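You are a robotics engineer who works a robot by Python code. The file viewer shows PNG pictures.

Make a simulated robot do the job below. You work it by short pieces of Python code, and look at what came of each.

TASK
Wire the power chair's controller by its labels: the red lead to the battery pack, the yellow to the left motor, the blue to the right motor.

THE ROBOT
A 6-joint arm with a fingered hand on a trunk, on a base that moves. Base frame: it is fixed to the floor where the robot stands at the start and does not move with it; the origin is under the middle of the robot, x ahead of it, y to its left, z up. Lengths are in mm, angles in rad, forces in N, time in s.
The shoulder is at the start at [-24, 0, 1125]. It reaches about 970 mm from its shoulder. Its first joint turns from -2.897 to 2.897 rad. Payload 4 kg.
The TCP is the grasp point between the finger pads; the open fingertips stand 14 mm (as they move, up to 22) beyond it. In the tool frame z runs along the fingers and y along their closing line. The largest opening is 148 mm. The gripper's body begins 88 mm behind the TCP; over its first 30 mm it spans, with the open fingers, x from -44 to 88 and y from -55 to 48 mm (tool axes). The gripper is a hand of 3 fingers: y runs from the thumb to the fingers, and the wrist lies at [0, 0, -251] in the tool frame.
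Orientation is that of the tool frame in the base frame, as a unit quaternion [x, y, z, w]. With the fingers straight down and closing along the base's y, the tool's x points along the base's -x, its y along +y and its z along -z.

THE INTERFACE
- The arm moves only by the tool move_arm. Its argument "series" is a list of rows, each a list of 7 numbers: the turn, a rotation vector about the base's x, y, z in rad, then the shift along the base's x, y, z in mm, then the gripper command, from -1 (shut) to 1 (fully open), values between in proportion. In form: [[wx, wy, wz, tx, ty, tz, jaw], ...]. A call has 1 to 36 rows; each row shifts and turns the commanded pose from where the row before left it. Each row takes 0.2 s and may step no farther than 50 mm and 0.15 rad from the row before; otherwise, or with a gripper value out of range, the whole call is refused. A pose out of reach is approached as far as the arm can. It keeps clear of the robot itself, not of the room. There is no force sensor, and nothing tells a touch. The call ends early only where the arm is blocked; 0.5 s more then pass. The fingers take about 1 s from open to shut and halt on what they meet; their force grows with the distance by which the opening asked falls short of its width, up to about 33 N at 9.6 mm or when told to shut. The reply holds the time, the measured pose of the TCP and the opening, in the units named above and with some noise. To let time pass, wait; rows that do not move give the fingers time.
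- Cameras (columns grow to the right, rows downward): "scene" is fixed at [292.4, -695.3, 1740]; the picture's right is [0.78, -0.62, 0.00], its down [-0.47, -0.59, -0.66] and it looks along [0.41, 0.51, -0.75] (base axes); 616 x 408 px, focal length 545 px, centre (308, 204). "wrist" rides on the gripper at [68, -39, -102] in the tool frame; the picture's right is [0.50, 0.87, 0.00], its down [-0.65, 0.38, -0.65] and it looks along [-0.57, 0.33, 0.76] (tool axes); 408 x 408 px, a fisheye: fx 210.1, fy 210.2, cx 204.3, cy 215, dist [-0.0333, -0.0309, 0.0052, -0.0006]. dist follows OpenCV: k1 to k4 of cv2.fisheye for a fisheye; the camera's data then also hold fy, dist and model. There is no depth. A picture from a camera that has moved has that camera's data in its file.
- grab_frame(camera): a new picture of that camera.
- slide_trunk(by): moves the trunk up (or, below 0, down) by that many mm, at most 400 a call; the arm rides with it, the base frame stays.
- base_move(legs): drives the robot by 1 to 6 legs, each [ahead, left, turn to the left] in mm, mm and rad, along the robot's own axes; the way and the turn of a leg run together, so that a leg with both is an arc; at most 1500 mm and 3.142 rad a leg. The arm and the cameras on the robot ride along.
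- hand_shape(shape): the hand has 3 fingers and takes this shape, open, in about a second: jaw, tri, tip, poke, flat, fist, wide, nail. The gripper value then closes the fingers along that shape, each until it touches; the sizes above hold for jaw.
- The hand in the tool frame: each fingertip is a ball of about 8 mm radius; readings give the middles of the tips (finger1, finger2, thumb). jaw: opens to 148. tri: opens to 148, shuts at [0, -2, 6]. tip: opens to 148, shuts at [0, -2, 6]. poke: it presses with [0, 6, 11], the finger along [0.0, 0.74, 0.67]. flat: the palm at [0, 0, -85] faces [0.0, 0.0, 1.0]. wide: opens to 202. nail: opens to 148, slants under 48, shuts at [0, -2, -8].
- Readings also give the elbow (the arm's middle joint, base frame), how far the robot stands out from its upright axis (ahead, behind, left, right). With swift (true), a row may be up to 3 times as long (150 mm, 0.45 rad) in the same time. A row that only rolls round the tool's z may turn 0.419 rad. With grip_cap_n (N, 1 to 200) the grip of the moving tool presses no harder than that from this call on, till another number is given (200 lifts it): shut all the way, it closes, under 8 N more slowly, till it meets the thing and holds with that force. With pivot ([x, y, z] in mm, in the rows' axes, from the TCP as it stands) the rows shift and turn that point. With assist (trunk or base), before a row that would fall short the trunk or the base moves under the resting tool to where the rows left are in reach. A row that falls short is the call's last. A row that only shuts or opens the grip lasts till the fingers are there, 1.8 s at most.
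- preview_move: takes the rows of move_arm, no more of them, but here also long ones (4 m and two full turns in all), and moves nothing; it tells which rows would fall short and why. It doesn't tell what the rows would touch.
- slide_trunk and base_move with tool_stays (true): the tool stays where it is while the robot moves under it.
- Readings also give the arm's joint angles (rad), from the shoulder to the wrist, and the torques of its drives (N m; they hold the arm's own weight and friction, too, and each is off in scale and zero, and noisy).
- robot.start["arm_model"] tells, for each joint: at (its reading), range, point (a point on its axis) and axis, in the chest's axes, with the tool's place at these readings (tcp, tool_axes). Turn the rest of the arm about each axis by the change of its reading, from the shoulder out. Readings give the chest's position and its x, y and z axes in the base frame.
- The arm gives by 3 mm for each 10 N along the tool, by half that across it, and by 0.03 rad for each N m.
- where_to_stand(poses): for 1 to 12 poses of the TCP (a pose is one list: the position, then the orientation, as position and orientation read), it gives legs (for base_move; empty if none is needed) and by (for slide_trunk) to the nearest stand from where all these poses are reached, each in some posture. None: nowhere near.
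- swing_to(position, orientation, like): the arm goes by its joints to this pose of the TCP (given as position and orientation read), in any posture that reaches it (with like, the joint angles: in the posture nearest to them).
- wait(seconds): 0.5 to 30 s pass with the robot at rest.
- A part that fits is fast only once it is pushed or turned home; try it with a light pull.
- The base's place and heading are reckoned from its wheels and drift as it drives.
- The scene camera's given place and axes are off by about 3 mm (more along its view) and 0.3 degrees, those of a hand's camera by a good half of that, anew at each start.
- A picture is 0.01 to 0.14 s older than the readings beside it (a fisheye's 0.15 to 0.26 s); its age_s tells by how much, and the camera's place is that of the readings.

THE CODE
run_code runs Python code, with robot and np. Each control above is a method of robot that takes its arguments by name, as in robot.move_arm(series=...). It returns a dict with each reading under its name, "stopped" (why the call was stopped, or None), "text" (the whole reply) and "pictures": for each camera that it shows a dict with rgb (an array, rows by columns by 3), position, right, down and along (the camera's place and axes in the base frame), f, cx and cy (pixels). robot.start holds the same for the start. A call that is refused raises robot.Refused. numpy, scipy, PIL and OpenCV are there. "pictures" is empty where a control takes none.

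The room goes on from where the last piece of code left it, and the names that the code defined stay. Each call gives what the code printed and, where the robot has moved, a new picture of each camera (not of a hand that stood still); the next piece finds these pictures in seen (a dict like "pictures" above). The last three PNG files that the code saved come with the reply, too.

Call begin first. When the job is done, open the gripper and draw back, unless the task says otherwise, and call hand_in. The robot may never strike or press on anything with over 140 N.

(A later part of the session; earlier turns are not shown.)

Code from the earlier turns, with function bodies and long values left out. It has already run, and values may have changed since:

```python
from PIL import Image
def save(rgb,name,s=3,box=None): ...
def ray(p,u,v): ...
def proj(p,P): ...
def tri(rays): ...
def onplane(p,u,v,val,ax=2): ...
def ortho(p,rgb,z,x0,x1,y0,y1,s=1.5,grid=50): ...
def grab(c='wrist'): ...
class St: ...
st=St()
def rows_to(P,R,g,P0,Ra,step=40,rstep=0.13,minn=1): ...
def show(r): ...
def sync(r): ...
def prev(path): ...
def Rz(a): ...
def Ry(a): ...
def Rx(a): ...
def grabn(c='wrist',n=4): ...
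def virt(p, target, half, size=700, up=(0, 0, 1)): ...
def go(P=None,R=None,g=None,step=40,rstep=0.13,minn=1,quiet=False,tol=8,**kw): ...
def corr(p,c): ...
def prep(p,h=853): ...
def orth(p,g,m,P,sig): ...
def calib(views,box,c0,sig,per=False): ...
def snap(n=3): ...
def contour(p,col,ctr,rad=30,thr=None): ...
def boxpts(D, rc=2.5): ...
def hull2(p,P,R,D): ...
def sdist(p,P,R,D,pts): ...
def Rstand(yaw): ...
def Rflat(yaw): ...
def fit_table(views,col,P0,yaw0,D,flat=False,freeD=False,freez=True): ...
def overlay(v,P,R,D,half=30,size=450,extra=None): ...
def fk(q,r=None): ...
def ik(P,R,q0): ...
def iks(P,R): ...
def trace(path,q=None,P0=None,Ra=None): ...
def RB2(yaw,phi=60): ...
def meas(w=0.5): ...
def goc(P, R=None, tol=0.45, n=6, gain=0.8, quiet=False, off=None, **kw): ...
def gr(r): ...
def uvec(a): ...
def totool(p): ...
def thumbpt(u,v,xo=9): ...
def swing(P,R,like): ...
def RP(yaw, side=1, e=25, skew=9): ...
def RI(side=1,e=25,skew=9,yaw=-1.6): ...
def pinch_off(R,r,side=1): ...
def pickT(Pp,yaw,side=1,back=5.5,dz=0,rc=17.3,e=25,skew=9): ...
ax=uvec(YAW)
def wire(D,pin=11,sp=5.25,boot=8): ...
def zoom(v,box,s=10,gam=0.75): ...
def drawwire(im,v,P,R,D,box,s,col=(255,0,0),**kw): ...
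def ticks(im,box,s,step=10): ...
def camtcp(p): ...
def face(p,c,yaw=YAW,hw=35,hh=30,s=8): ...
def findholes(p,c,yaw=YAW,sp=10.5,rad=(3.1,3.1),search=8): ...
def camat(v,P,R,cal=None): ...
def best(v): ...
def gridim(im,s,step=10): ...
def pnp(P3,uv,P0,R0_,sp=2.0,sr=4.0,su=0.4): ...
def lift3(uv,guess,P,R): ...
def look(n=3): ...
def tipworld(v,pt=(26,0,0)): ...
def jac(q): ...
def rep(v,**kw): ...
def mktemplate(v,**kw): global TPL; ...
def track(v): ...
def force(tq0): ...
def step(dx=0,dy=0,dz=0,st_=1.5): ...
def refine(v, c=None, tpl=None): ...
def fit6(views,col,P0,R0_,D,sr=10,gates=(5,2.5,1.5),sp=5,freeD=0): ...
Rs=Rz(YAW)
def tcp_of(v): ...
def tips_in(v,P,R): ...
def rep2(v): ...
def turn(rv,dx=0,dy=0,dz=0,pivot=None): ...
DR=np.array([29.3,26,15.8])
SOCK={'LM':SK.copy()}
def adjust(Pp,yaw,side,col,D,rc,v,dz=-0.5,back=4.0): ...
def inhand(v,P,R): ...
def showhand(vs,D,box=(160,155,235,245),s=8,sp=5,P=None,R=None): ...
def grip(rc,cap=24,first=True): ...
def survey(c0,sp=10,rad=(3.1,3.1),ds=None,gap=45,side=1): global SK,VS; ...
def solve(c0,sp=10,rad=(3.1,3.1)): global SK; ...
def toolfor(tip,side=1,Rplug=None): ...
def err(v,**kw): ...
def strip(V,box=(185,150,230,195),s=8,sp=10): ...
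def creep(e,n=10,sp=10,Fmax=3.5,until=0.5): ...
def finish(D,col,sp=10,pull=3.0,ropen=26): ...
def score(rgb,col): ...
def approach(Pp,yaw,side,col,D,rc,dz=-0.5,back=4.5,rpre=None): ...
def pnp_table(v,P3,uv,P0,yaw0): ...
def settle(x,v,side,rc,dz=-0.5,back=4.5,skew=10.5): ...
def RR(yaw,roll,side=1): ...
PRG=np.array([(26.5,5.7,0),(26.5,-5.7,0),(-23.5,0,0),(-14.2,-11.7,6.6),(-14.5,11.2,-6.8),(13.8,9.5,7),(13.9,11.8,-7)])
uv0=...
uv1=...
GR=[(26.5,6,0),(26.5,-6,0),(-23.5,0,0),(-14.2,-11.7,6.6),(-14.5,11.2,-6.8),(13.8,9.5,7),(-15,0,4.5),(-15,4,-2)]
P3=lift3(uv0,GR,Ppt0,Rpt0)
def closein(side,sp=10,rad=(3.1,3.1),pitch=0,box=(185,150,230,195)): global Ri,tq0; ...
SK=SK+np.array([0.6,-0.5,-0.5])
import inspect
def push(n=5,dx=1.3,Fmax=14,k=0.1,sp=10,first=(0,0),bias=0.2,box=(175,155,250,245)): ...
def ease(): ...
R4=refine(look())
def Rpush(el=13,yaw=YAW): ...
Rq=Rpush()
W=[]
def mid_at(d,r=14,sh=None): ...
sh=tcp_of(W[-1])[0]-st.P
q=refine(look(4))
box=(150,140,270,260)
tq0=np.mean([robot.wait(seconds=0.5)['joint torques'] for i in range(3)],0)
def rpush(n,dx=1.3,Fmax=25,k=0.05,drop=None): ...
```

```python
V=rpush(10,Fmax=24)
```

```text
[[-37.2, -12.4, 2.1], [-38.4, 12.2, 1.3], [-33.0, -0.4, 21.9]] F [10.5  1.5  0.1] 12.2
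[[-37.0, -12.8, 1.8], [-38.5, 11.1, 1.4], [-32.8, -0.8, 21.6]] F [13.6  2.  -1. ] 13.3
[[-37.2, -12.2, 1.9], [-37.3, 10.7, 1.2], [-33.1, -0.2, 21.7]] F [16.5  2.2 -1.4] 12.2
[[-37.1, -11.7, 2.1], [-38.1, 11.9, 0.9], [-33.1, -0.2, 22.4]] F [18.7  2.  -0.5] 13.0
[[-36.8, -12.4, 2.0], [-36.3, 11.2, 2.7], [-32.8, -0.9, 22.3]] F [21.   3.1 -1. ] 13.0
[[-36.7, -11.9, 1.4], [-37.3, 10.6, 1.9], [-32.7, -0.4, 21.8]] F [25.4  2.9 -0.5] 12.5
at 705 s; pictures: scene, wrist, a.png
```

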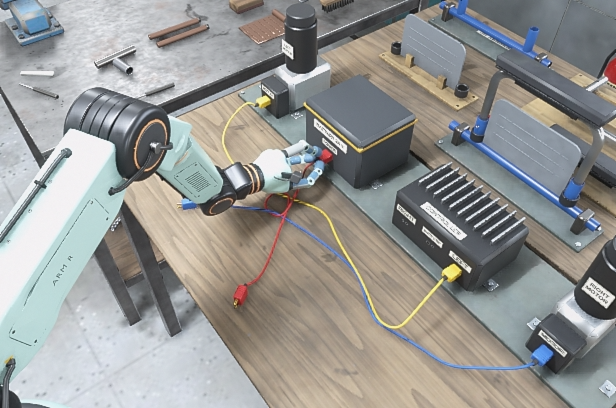

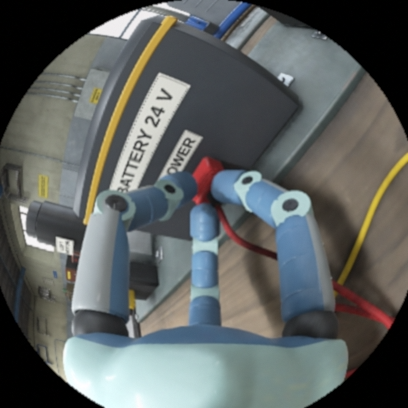

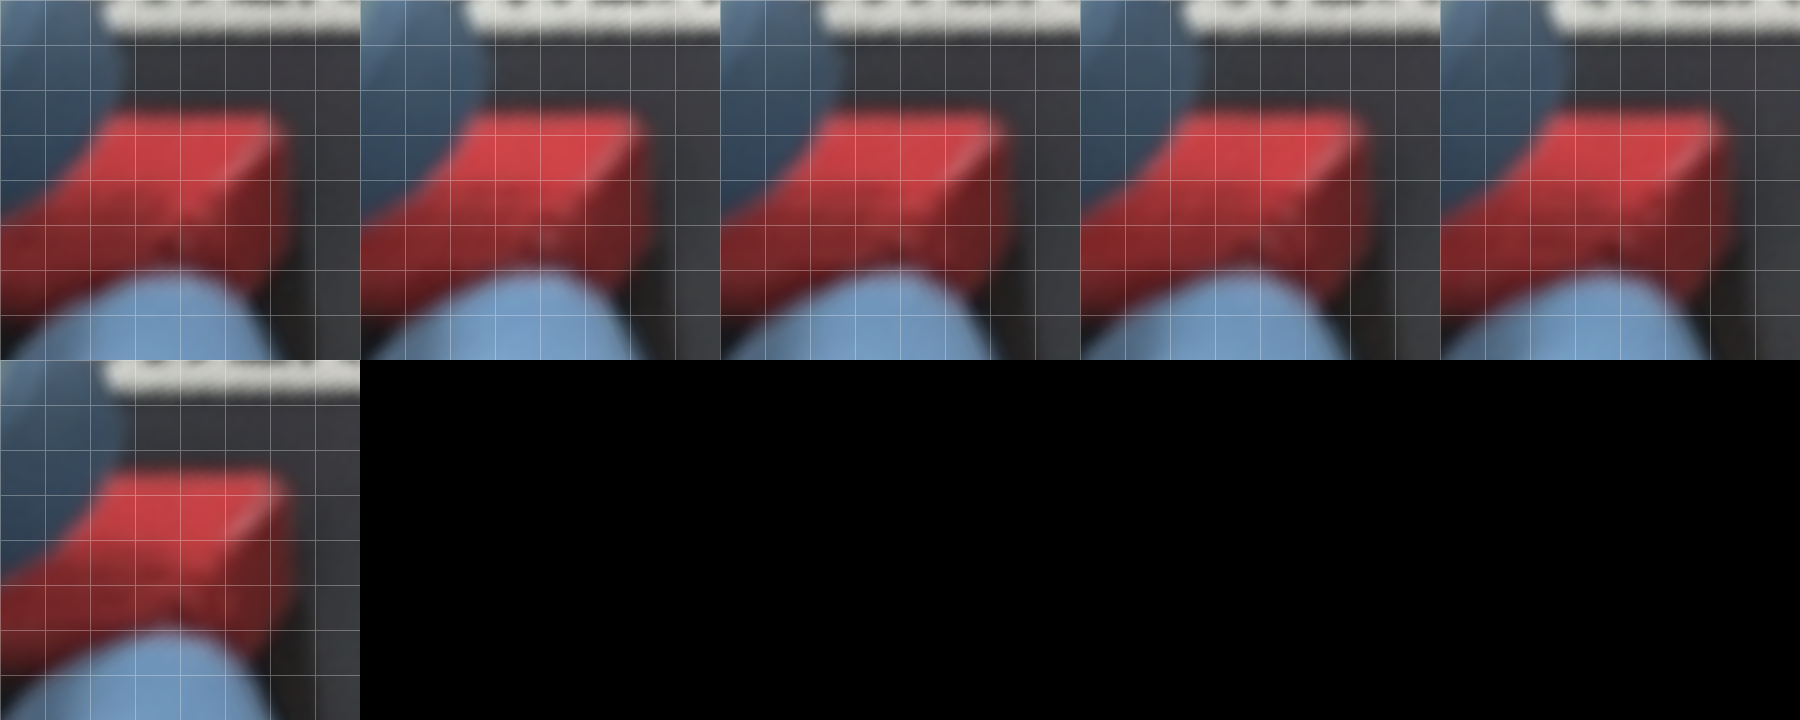

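```python
SOCK['BAT']=SK.copy(); TPLS={'BAT':TPL.copy()}
v=step(-7,st_=2.5); v=step(-8,st_=3); go(g=gr(28),quiet=True); robot.wait(seconds=0.6)
go(SK+Rs.apply([-55,-15,25]),step=6,quiet=True); q=refine(look(4))
Image.fromarray(np.hstack([overlay(q,SK-ax*DR[0]/2,Rs,DR,half=35,size=600),gridim(face(q,SK,hw=30,hh=30,s=10),10,5)])).save('b.png')
go(st.P+[-20,0,110],step=25,quiet=True)
S=grabn('scene'); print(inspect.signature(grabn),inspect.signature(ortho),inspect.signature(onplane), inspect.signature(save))
print(st.r['joint angles'])
```

```text
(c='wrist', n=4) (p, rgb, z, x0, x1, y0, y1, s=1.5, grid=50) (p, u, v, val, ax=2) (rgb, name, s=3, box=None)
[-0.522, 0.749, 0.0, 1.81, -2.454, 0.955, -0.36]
at 713 s; pictures: scene, wrist, b.png
```

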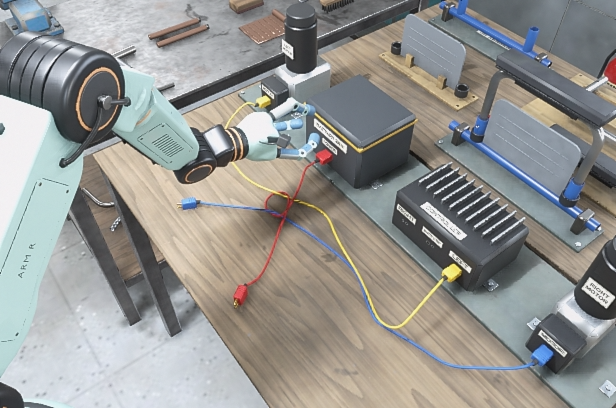

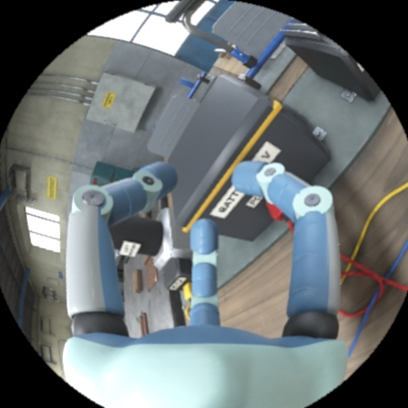

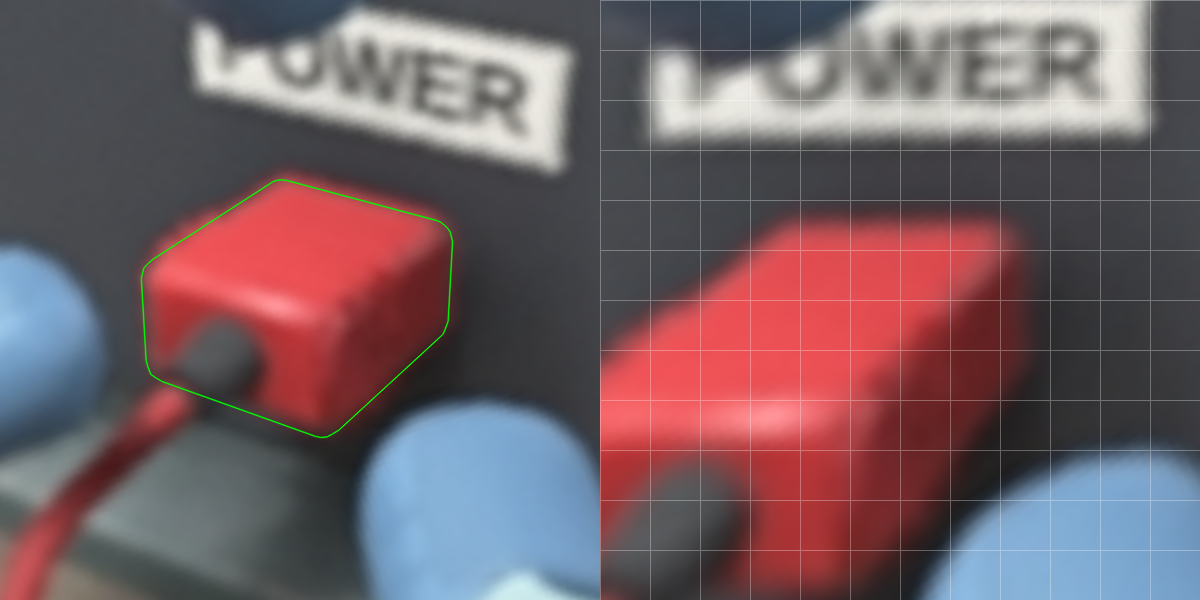

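```python
S=grabn('scene',6)
im=ortho(S,S['rgb'],855,430,900,-500,250,s=2)
Image.fromarray(im).save('a.png') if isinstance(im,np.ndarray) else im.save('a.png')
save(S['rgb'],'b.png',7,(170,150,350,320))
x,e_,k=fit_table([S],'r',np.array([525,-191,864.5]),210,DR,freez=False); print(x,e_,k)
```

```text
[ 528.57 -196.66  864.5   212.39   29.3    26.     15.8 ] 0.40908723676053665 71
at 713 s; pictures: a.png, b.png
```

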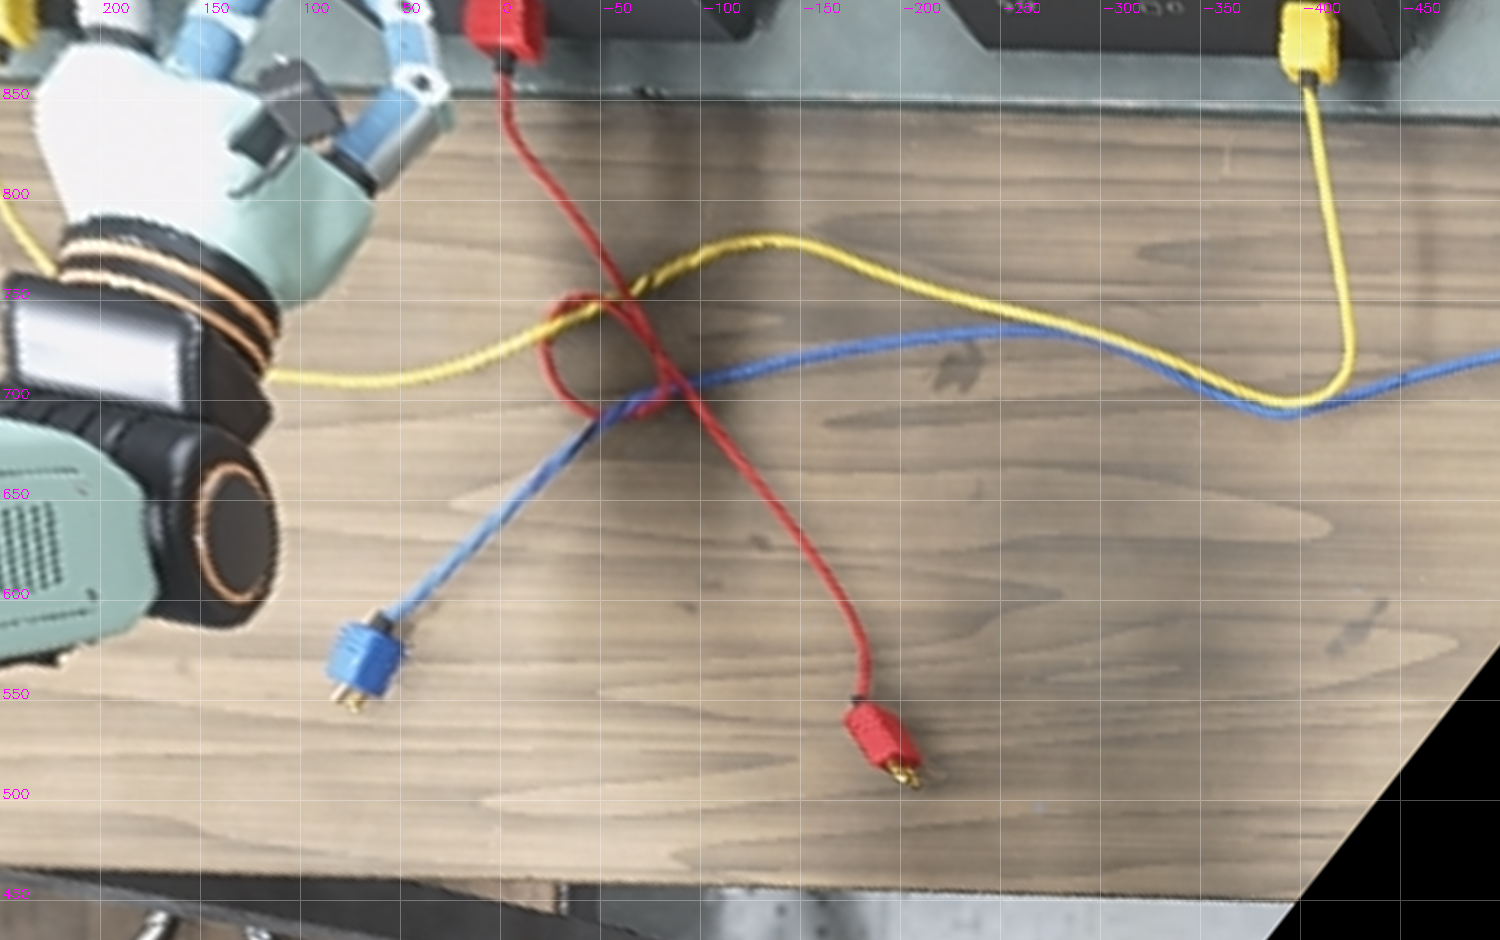

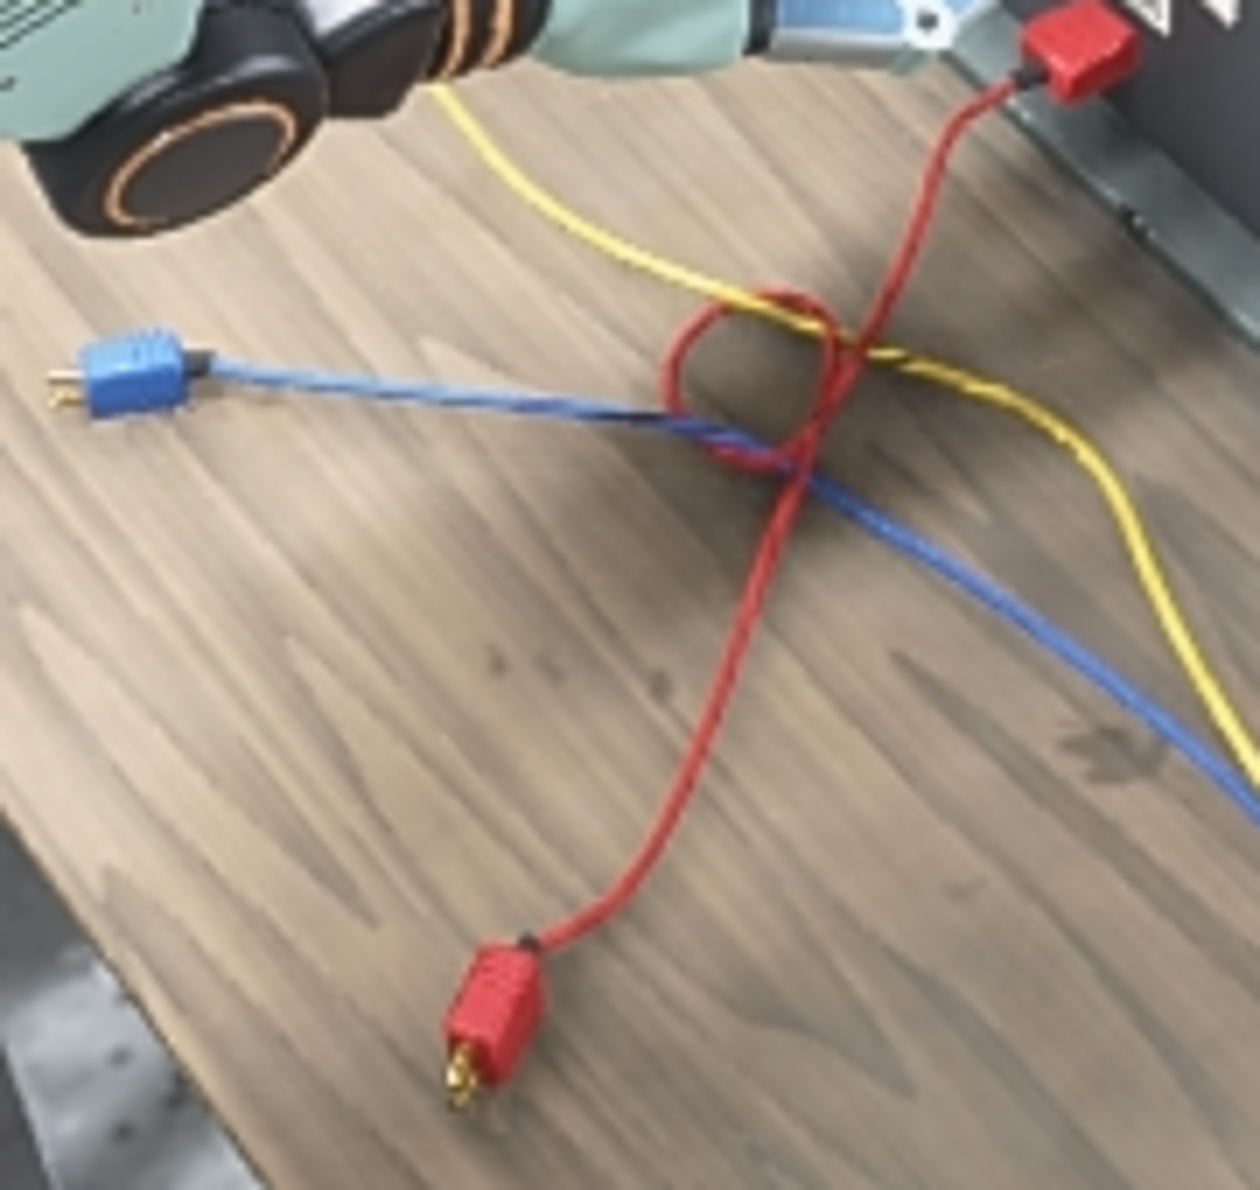

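```python
Pp=np.array([526,-193,864.5]); yw=211
T,Rb=pickT(Pp,yw,-1,rc=17.6)
print(T)
print(iks(np.array([540,-170,1040.]),RP(yw,-1,e=55)))
print(iks(T,Rb))
q=trace([([700,-100,1080],st.R),([620,-150,1060],RP(275,-1,e=55)),([540,-170,1040],RP(yw,-1,e=55)),(T+[0,0,90],RP(yw,-1,e=35)),(T+[0,0,38],Rb),(T,Rb)])
```

```text
[ 532.03 -189.06  875.01]
[array([-0.39,  0.63,  0.  ,  1.46, -0.21,  1.55, -0.23])]
[array([-0.39,  1.27,  0.  ,  1.  , -0.31,  1.89, -0.2 ]), array([-0.39,  1.27,  0.  ,  1.  ,  2.83, -1.89,  2.94])]
[ 700. -100. 1080.] [-0.53  0.51  2.19 -2.5   1.07 -0.26] maxstep 0.03 
[ 620. -150. 1060.] [-0.55  0.54  1.58 -0.67  1.24 -0.94] maxstep 0.18 
[ 540. -170. 1040.] [-0.39  0.63  1.46 -0.21  1.55 -0.23] maxstep 0.06 
[ 532.03 -189.06  965.01] [-0.39  0.95  1.27 -0.28  1.77 -0.21] maxstep 0.03 
[ 532.03 -189.06  913.01] [-0.39  1.18  1.07 -0.31  1.92 -0.21] maxstep 0.02 
[ 532.03 -189.06  875.01] [-0.39  1.27  1.   -0.31  1.89 -0.2 ] maxstep 0.01
at 713 s; pictures: none, as the robot has not moved
```

```python
go([700,-100,1080],step=35,quiet=True); go([620,-150,1060],RP(275,-1,e=55),quiet=True,rstep=0.11); go([540,-170,1040],RP(yw,-1,e=55),quiet=True,rstep=0.11)
go(T+[0,0,90],RP(yw,-1,e=35),g=gr(26),quiet=True,step=25); V1=look(4)
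camside=Rb.apply([68,-39,0]); camside[2]=0; camside/=np.linalg.norm(camside); print(camside)
go(T+[0,0,38]+camside*16,Rb,quiet=True,step=15); V2=look(4)
for vs in ([V1],[V2],[V1,V2]):
    x,e_,k=fit_table(vs,'r',Pp,yw,DR,freez=False); print(x[:4],e_,k)
Image.fromarray(np.hstack([overlay(q,x[:3],Rstand(x[3]),DR,half=35,size=700) for q in (V1,V2)])).save('a.png')
```

```text
[-0.81  0.59  0.  ]
[ 525.82 -188.71  864.5   205.19] 0.5292947161062037 24
[ 525.8  -188.97  864.5   213.6 ] 0.38571364115727713 148
[ 525.83 -189.01  864.5   213.01] 0.4481915969898614 168
at 724 s; pictures: scene, wrist, a.png
```

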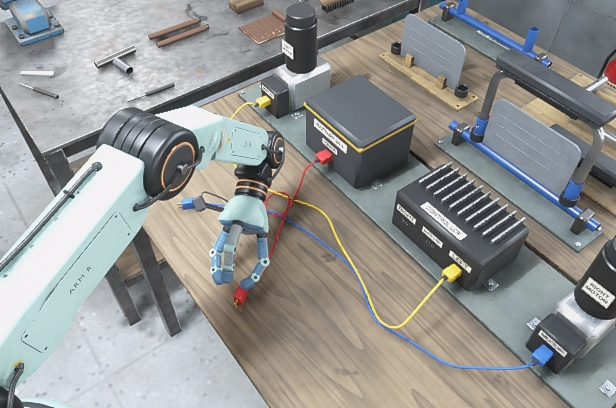

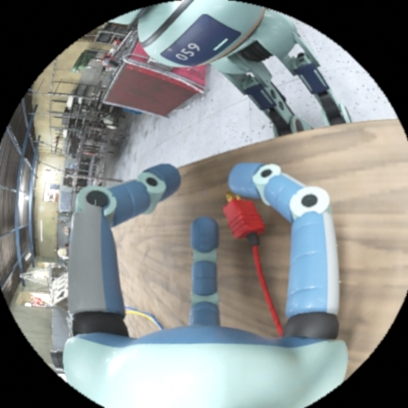

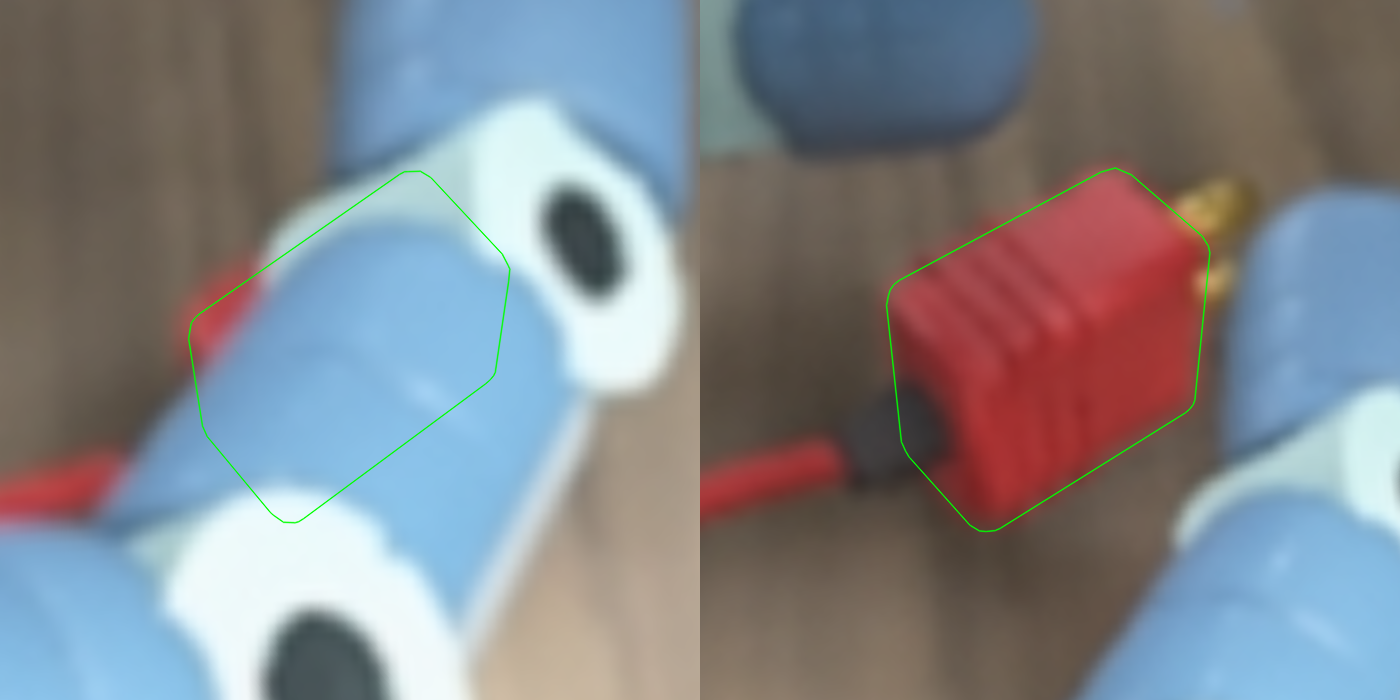

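```python
x,Vg=approach(np.array([525.8,-189.0,864.5]),213.4,-1,'r',DR,17.6)
```

```text
fit [ 526.79 -188.76  864.5   216.2 ] 0.5517347535860149 120
tips in plug frame [[ -1.64   2.05  20.07]
 [ -5.64   1.7  -19.33]
 [  9.65  32.93  -1.17]] [-2.12, -26.16, 0.16, -4.16, -0.32, 1.11, 0.03]
at 728 s; pictures: scene, wrist, a.png
```

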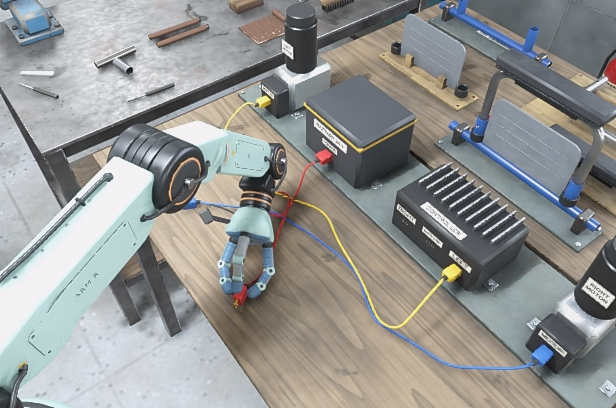

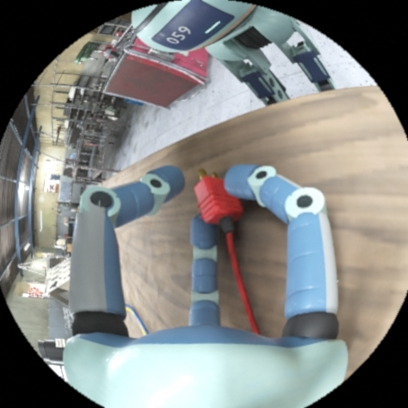

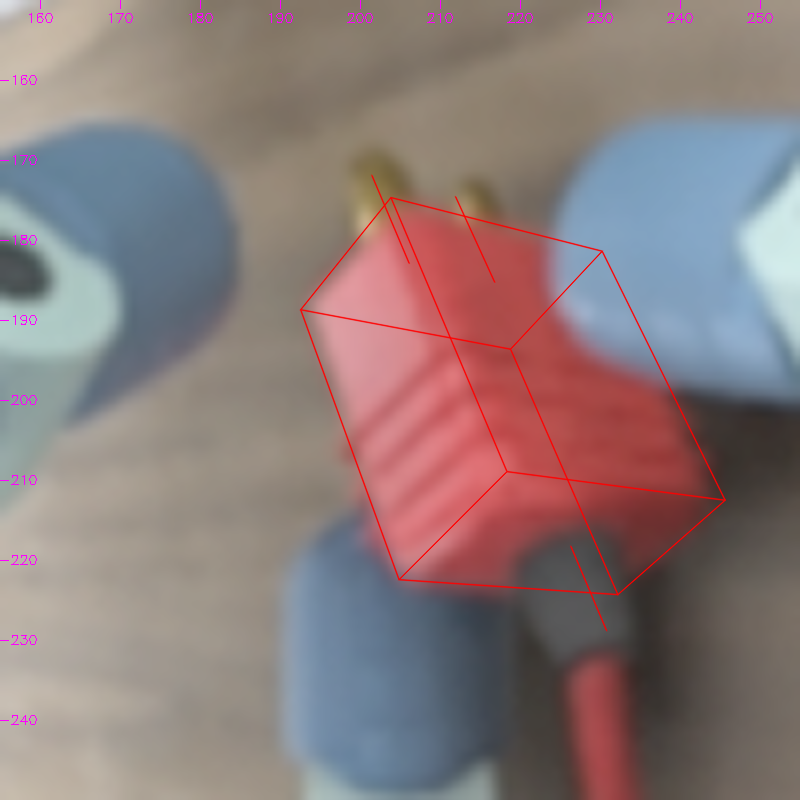

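```python
print(PRG); print(GR)
x[:2]=[526.4,-188.8]; x[3]=214.5
Vg=settle(x,Vg,-1,17.6,dz=-0.8)
x2,e_,k=fit_table([Vg],'r',x[:3],x[3],DR,freez=False); print(x2[:4])
x2[3]=214.5
Ppt,Rpt=inhand(Vg,x2[:3],Rstand(x2[3])); Ppt0,Rpt0=Ppt.copy(),Rpt; print(Ppt)
A=grip(17.6)
showhand([Vg,A],DR,box=(175,155,255,245),s=8,sp=5.95)
```

```text
[[ 26.5   5.7   0. ]
 [ 26.5  -5.7   0. ]
 [-23.5   0.    0. ]
 [-14.2 -11.7   6.6]
 [-14.5  11.2  -6.8]
 [ 13.8   9.5   7. ]
 [ 13.9  11.8  -7. ]]
[(26.5, 6, 0), (26.5, -6, 0), (-23.5, 0, 0), (-14.2, -11.7, 6.6), (-14.5, 11.2, -6.8), (13.8, 9.5, 7), (-15, 0, 4.5), (-15, 4, -2)]
tips in plug frame [[ -1.    -2.29  19.27]
 [ -7.94  -2.64 -19.72]
 [  8.66  28.59  -2.76]] [-2.46, -25.78, 0.21, -4.09, -0.34, 1.11, 0.04]
[ 526.86 -188.45  864.5   214.38]
[1.26 6.67 8.89]
[[13.3, 6.2, 5.9], [-12.8, 5.5, 3.6], [-0.7, -9.7, 3.2]] 17.5
at 733 s; pictures: scene, wrist, a.png
```

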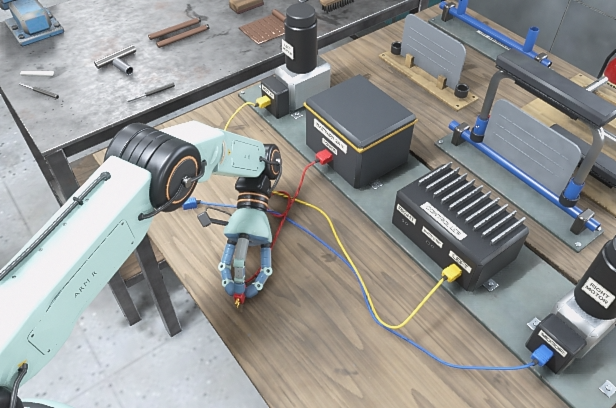

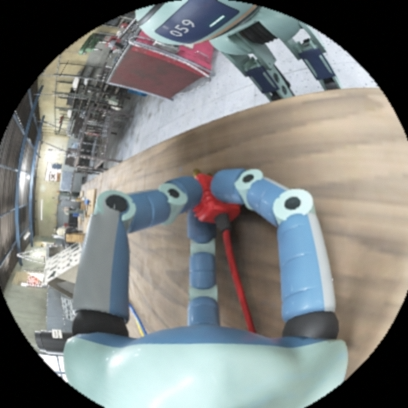

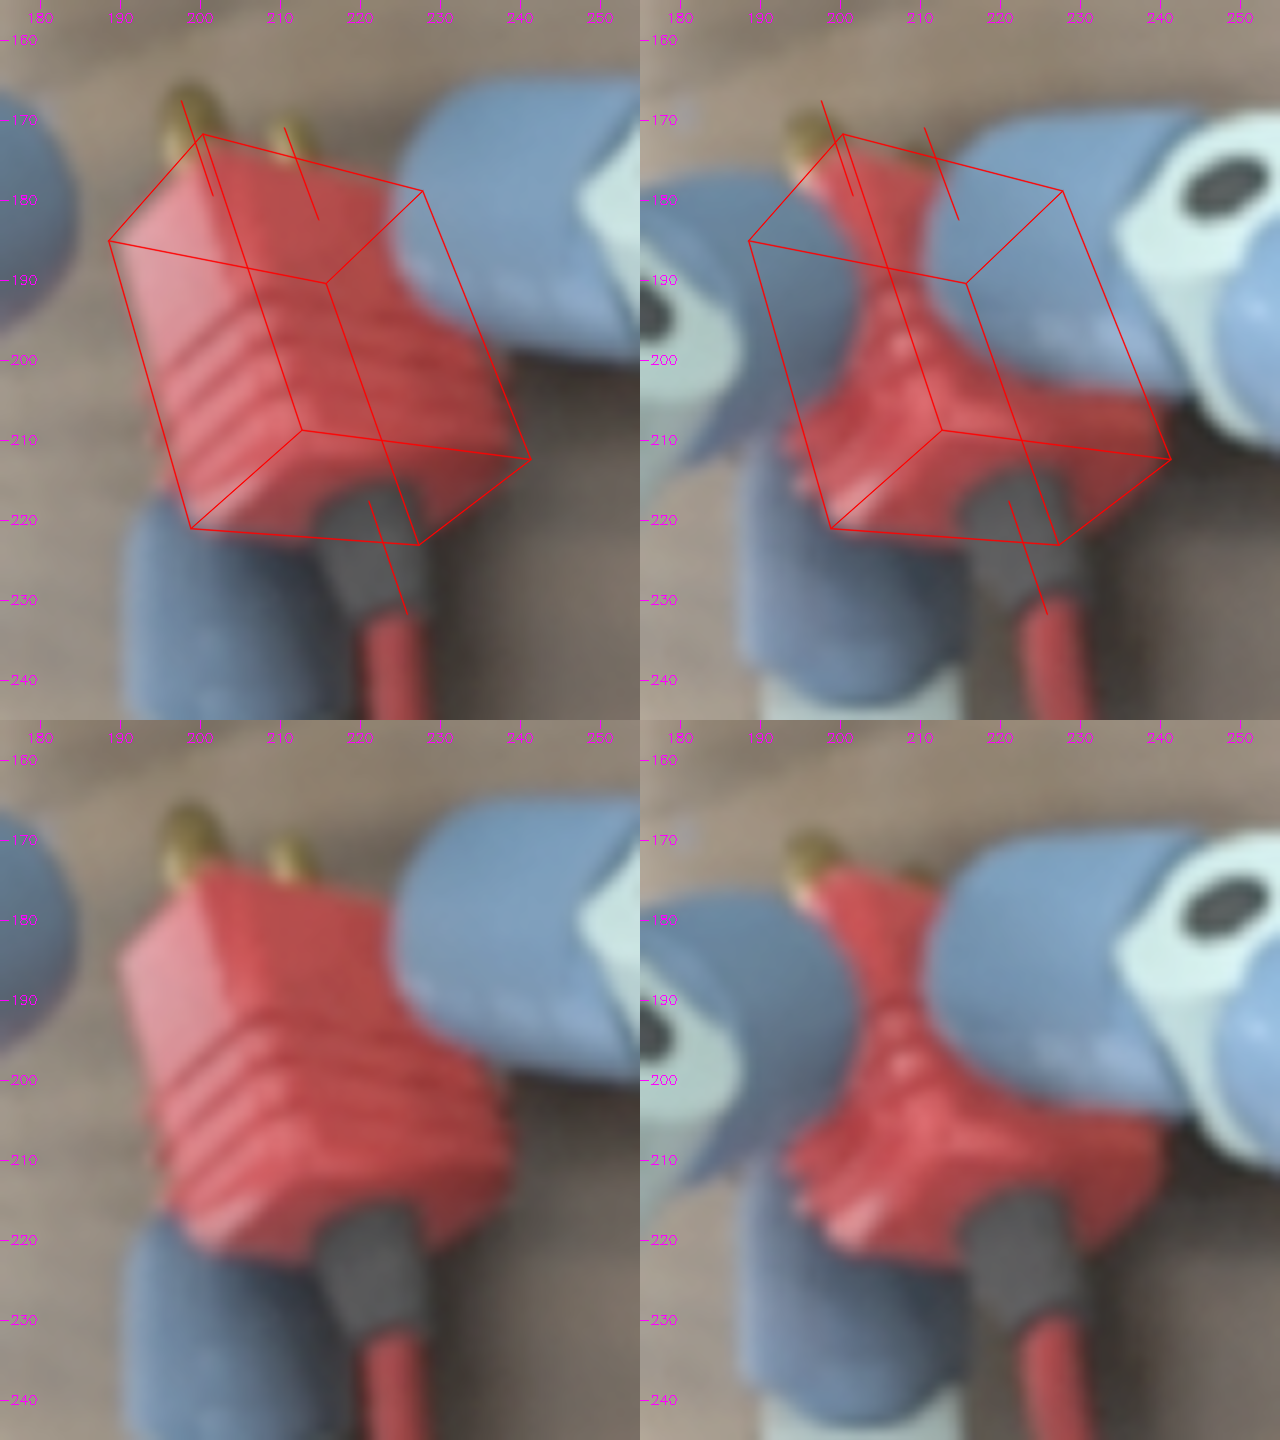

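```python
go(st.P+[0,0,8],step=3,quiet=True); go(st.P+[8,5,40],step=8,quiet=True); A=look(3); print(st.r['width'])
path=[([560,-205,950],RR(222,0,-1)),([595,-235,960],RR(240,0,-1)),([660,-285,970],RR(275,0,-1)),([725,-315,975],RR(315,20,-1)),([765,-330,965],RR(345,60,-1)),([785,-335,950],RR(358.4,90,-1))]
trace(path)
for P,R in path: print((R.apply([0,0,-251])+P).round(), R.apply([0,0,1]).round(2))
showhand([Vg,A],DR,box=(175,155,255,245),s=6,sp=5.95)
```

```text
17.4
[ 560. -205.  950.] [-0.42  1.12  1.09 -0.47  1.92 -0.35] maxstep 0.02 
[ 595. -235.  960.] [-0.44  1.04  1.23 -0.71  1.76 -0.5 ] maxstep 0.02 
[ 660. -285.  970.] [-0.43  0.85  1.63 -1.2   1.33 -0.57] maxstep 0.05 
[ 725. -315.  975.] [-0.29  0.72  1.9  -1.81  0.98 -0.86] maxstep 0.06 
[ 765. -330.  965.] [-0.2   0.8   1.92 -2.24  1.02 -1.43] maxstep 0.05 
[ 785. -335.  950.] [-0.15  0.94  1.88 -2.49  1.25 -1.79] maxstep 0.03 
[ 703.  -28. 1056.] [-0.57 -0.7  -0.42]
[ 677.  -23. 1066.] [-0.32 -0.85 -0.42]
[ 605.  -64. 1076.] [ 0.22 -0.88 -0.42]
[ 568. -154. 1087.] [ 0.62 -0.64 -0.45]
[ 567. -200. 1049.] [ 0.79 -0.52 -0.33]
[ 563. -223.  986.] [ 0.88 -0.45 -0.14]
at 736 s; pictures: scene, wrist, a.png
```

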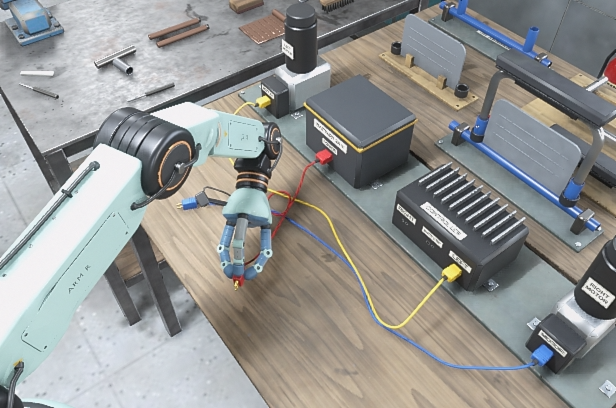

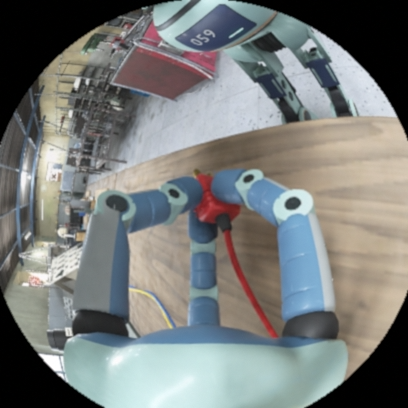

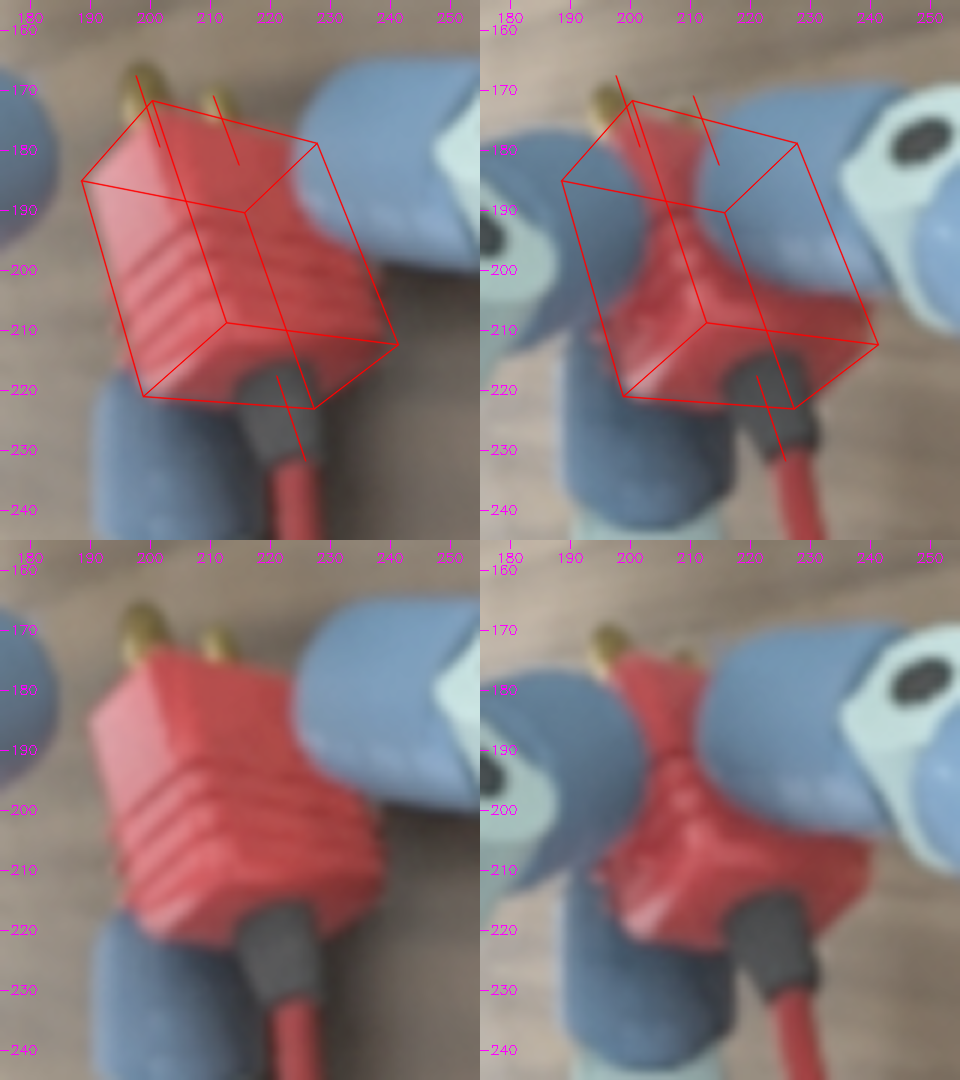

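```python
for P,R in path[:3]: go(P,R,step=14,rstep=0.08,quiet=True)
S=grabn('scene',3); save(S['rgb'],'b.png',4,(160,140,460,380)); print(st.r['width'])
```

```text
16.2
at 741 s; pictures: scene, wrist, b.png
```

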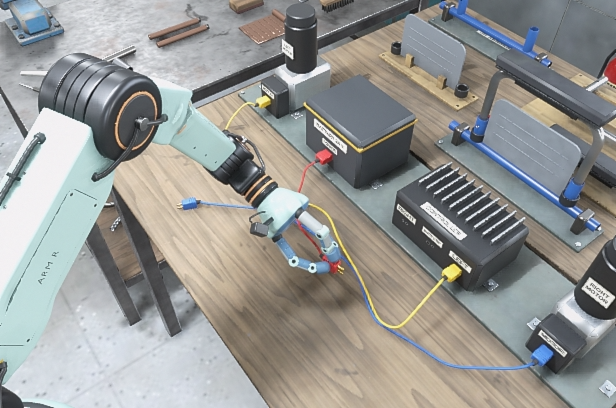

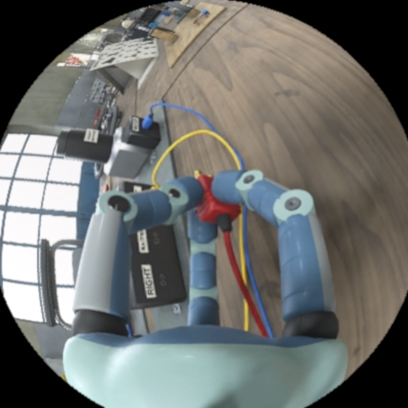

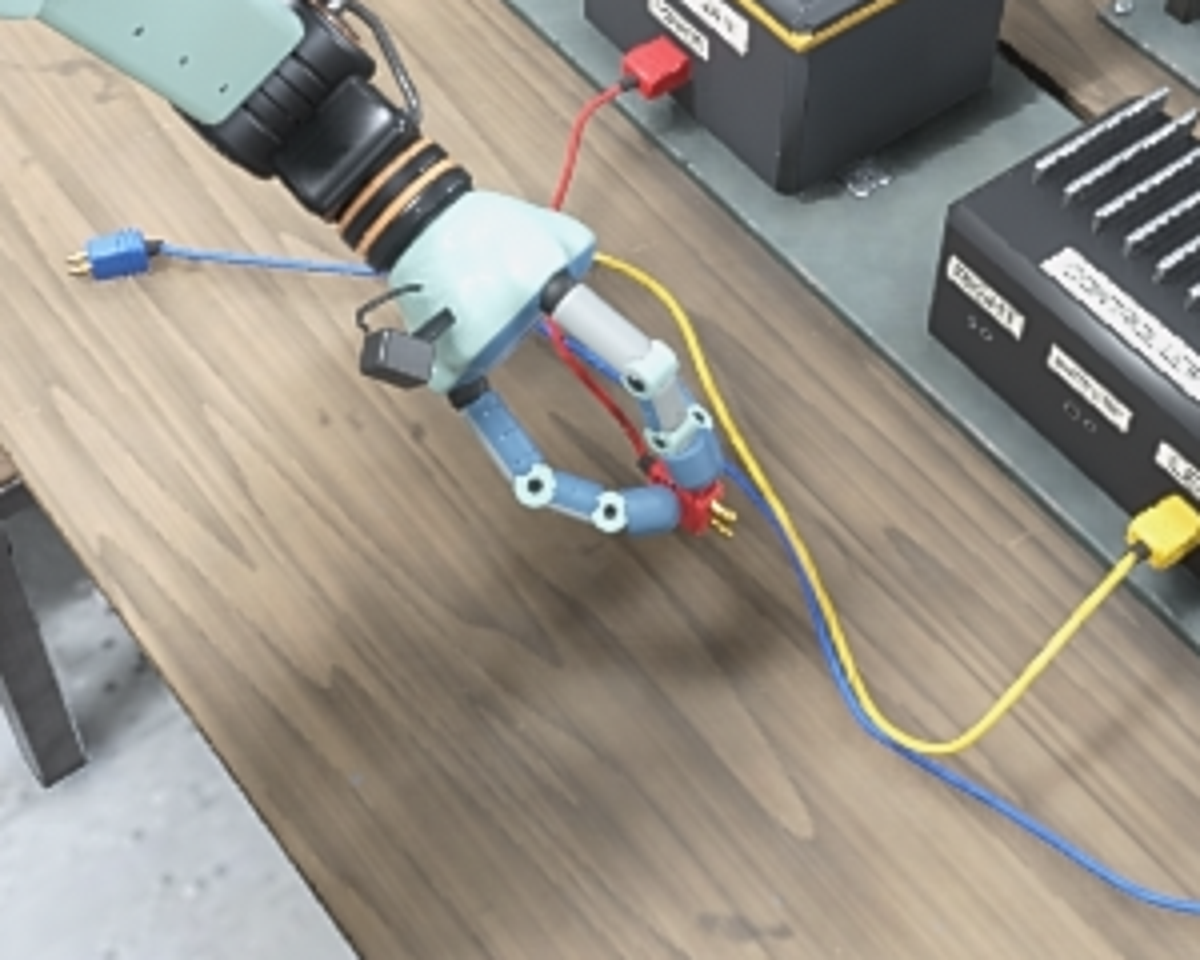

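```python
for P,R in path[3:]: go(P,R,step=12,rstep=0.08,quiet=True)
v=look(4); print(st.r['width'])
S=grabn('scene',3); save(S['rgb'],'b.png',4,(160,140,460,380))
c0=np.array([859.5,-350,906]); print(proj(v,c0))
Image.fromarray(np.hstack([gridim(face(v,c0,hw=40,hh=40,s=9),9,10),ticks(zoom(v,(160,140,280,260),6),(160,140,280,260),6)])).save('a.png')
```

```text
16.3
[168.19 167.27]
at 748 s; pictures: scene, wrist, b.png, a.png
```

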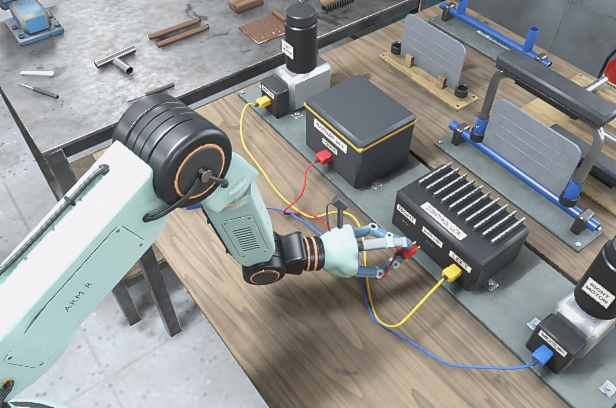

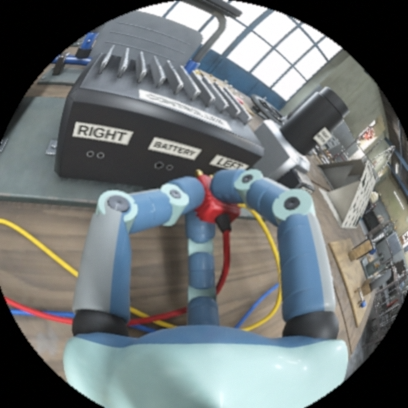

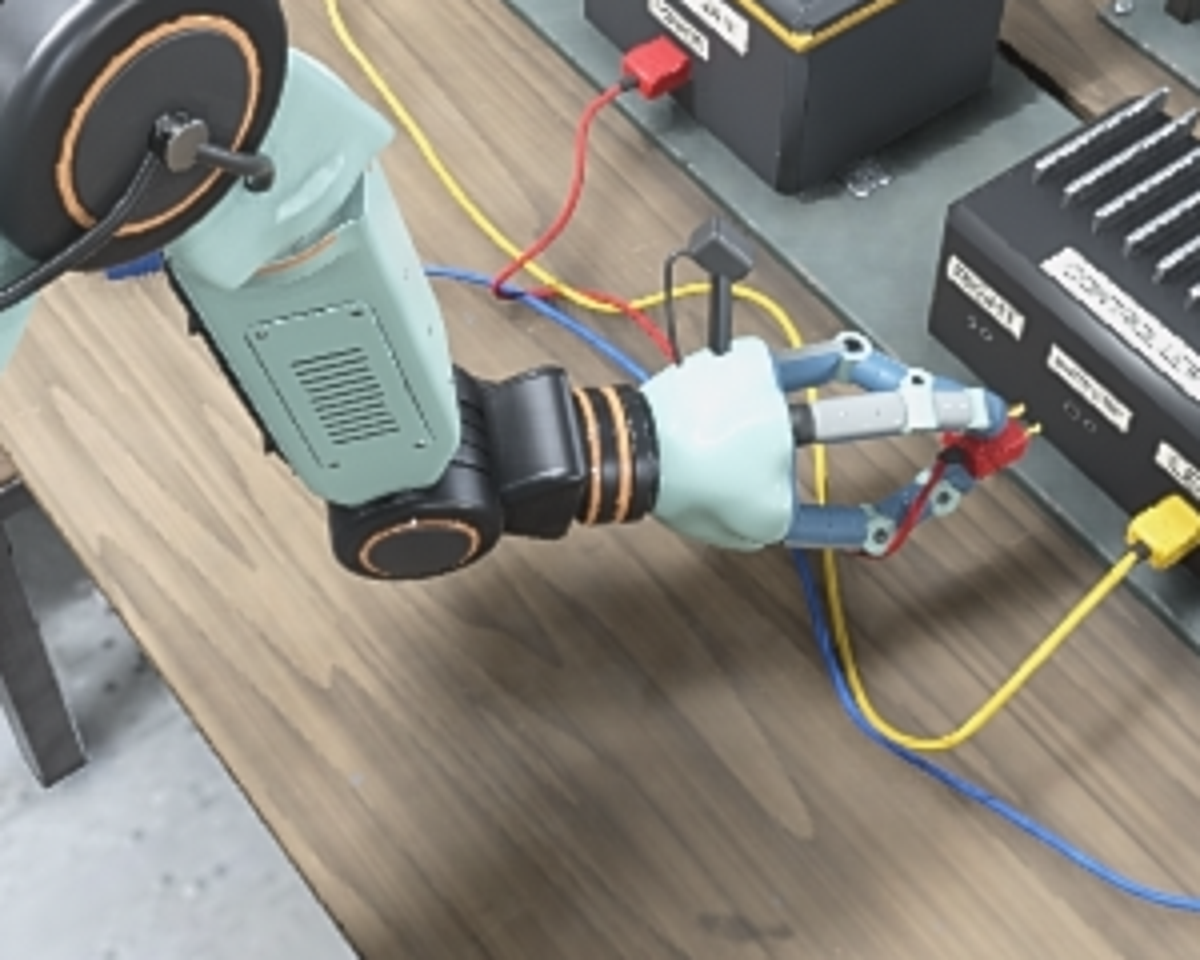

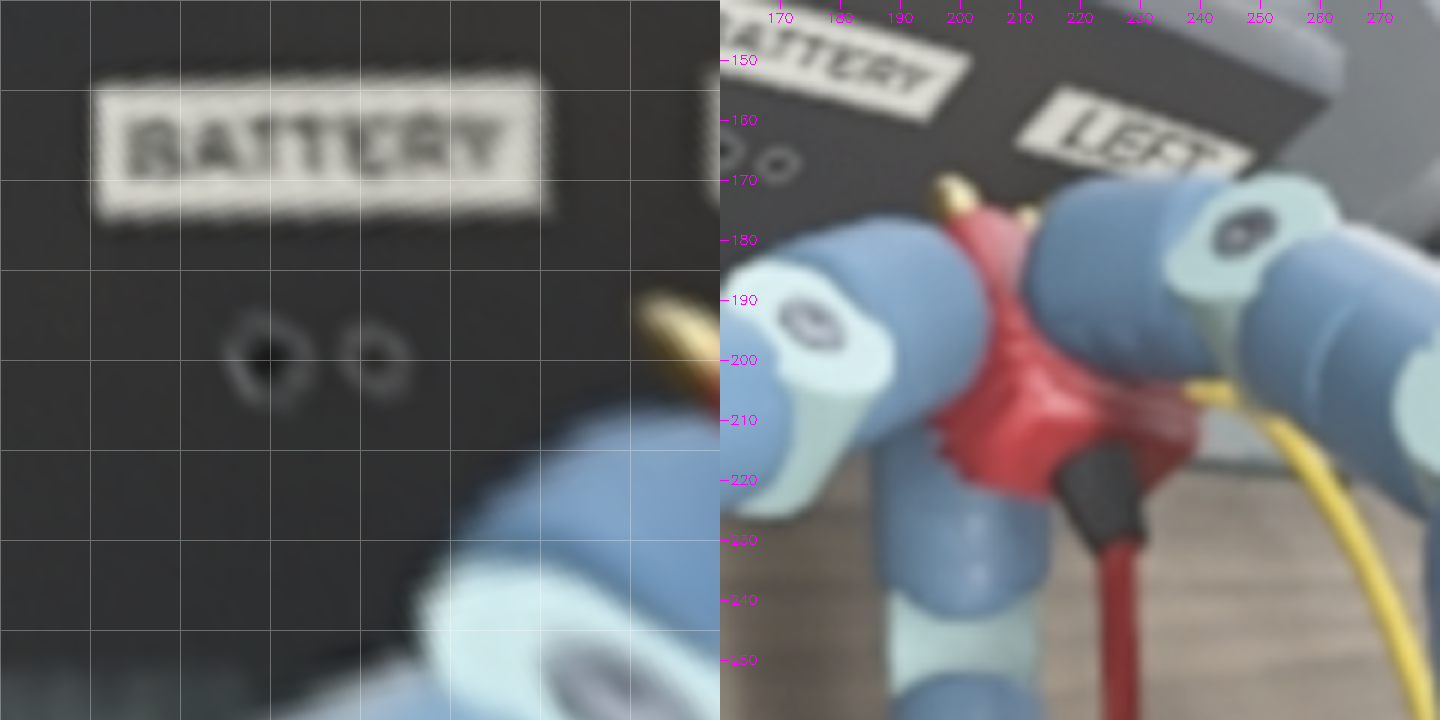

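```python
survey([859.6,-345.5,906],sp=11.9,rad=(4,3.1),side=-1,ds=[(0,0,0),(15,35,-6),(10,-18,-6),(-10,-15,25),(-10,25,30),(18,0,-8)])
print(SK)
A=look(5)
box=(180,155,250,240)
Image.fromarray(np.hstack([ticks(zoom(q,box,12),box,12) for q in (Vg,A)])).save('b.png')
print(uv0 if 'uv0' in globals() else None); print(uv1 if 'uv1' in globals() else None); print(P3)
```

```text
[0.83, 0.8, 0.86, 0.79, 0.73, 0.85]
[0.83, 0.8, 0.86, 0.79, 0.73, 0.85]
[ 859.62 -345.28  904.84] [0.44, 0.9, 0.9, 0.64, 0.73, 0.05]
[ 859.62 -345.28  904.84]
[[199.7 165.6]
 [212.2 169.4]
 [222.8 230.8]
 [240.  211.7]
 [201.1 221.4]
 [202.8 172.6]
 [223.3 215.3]
 [214.8 221.7]]
[[198.  168.7]
 [211.2 173.1]
 [225.2 227.4]
 [241.7 209.4]
 [201.7 219.2]
 [202.6 172.6]
 [224.4 211.4]
 [215.8 217.6]]
[[ 26.34   5.27   0.58]
 [ 26.2   -6.57   0.34]
 [-23.65   0.96  -1.1 ]
 [-13.37 -11.56   6.99]
 [-14.77  11.1   -6.87]
 [ 14.04  10.4    6.3 ]
 [-15.11   1.04   3.26]
 [-16.65   3.77  -2.73]]
at 758 s; pictures: scene, wrist, b.png
```

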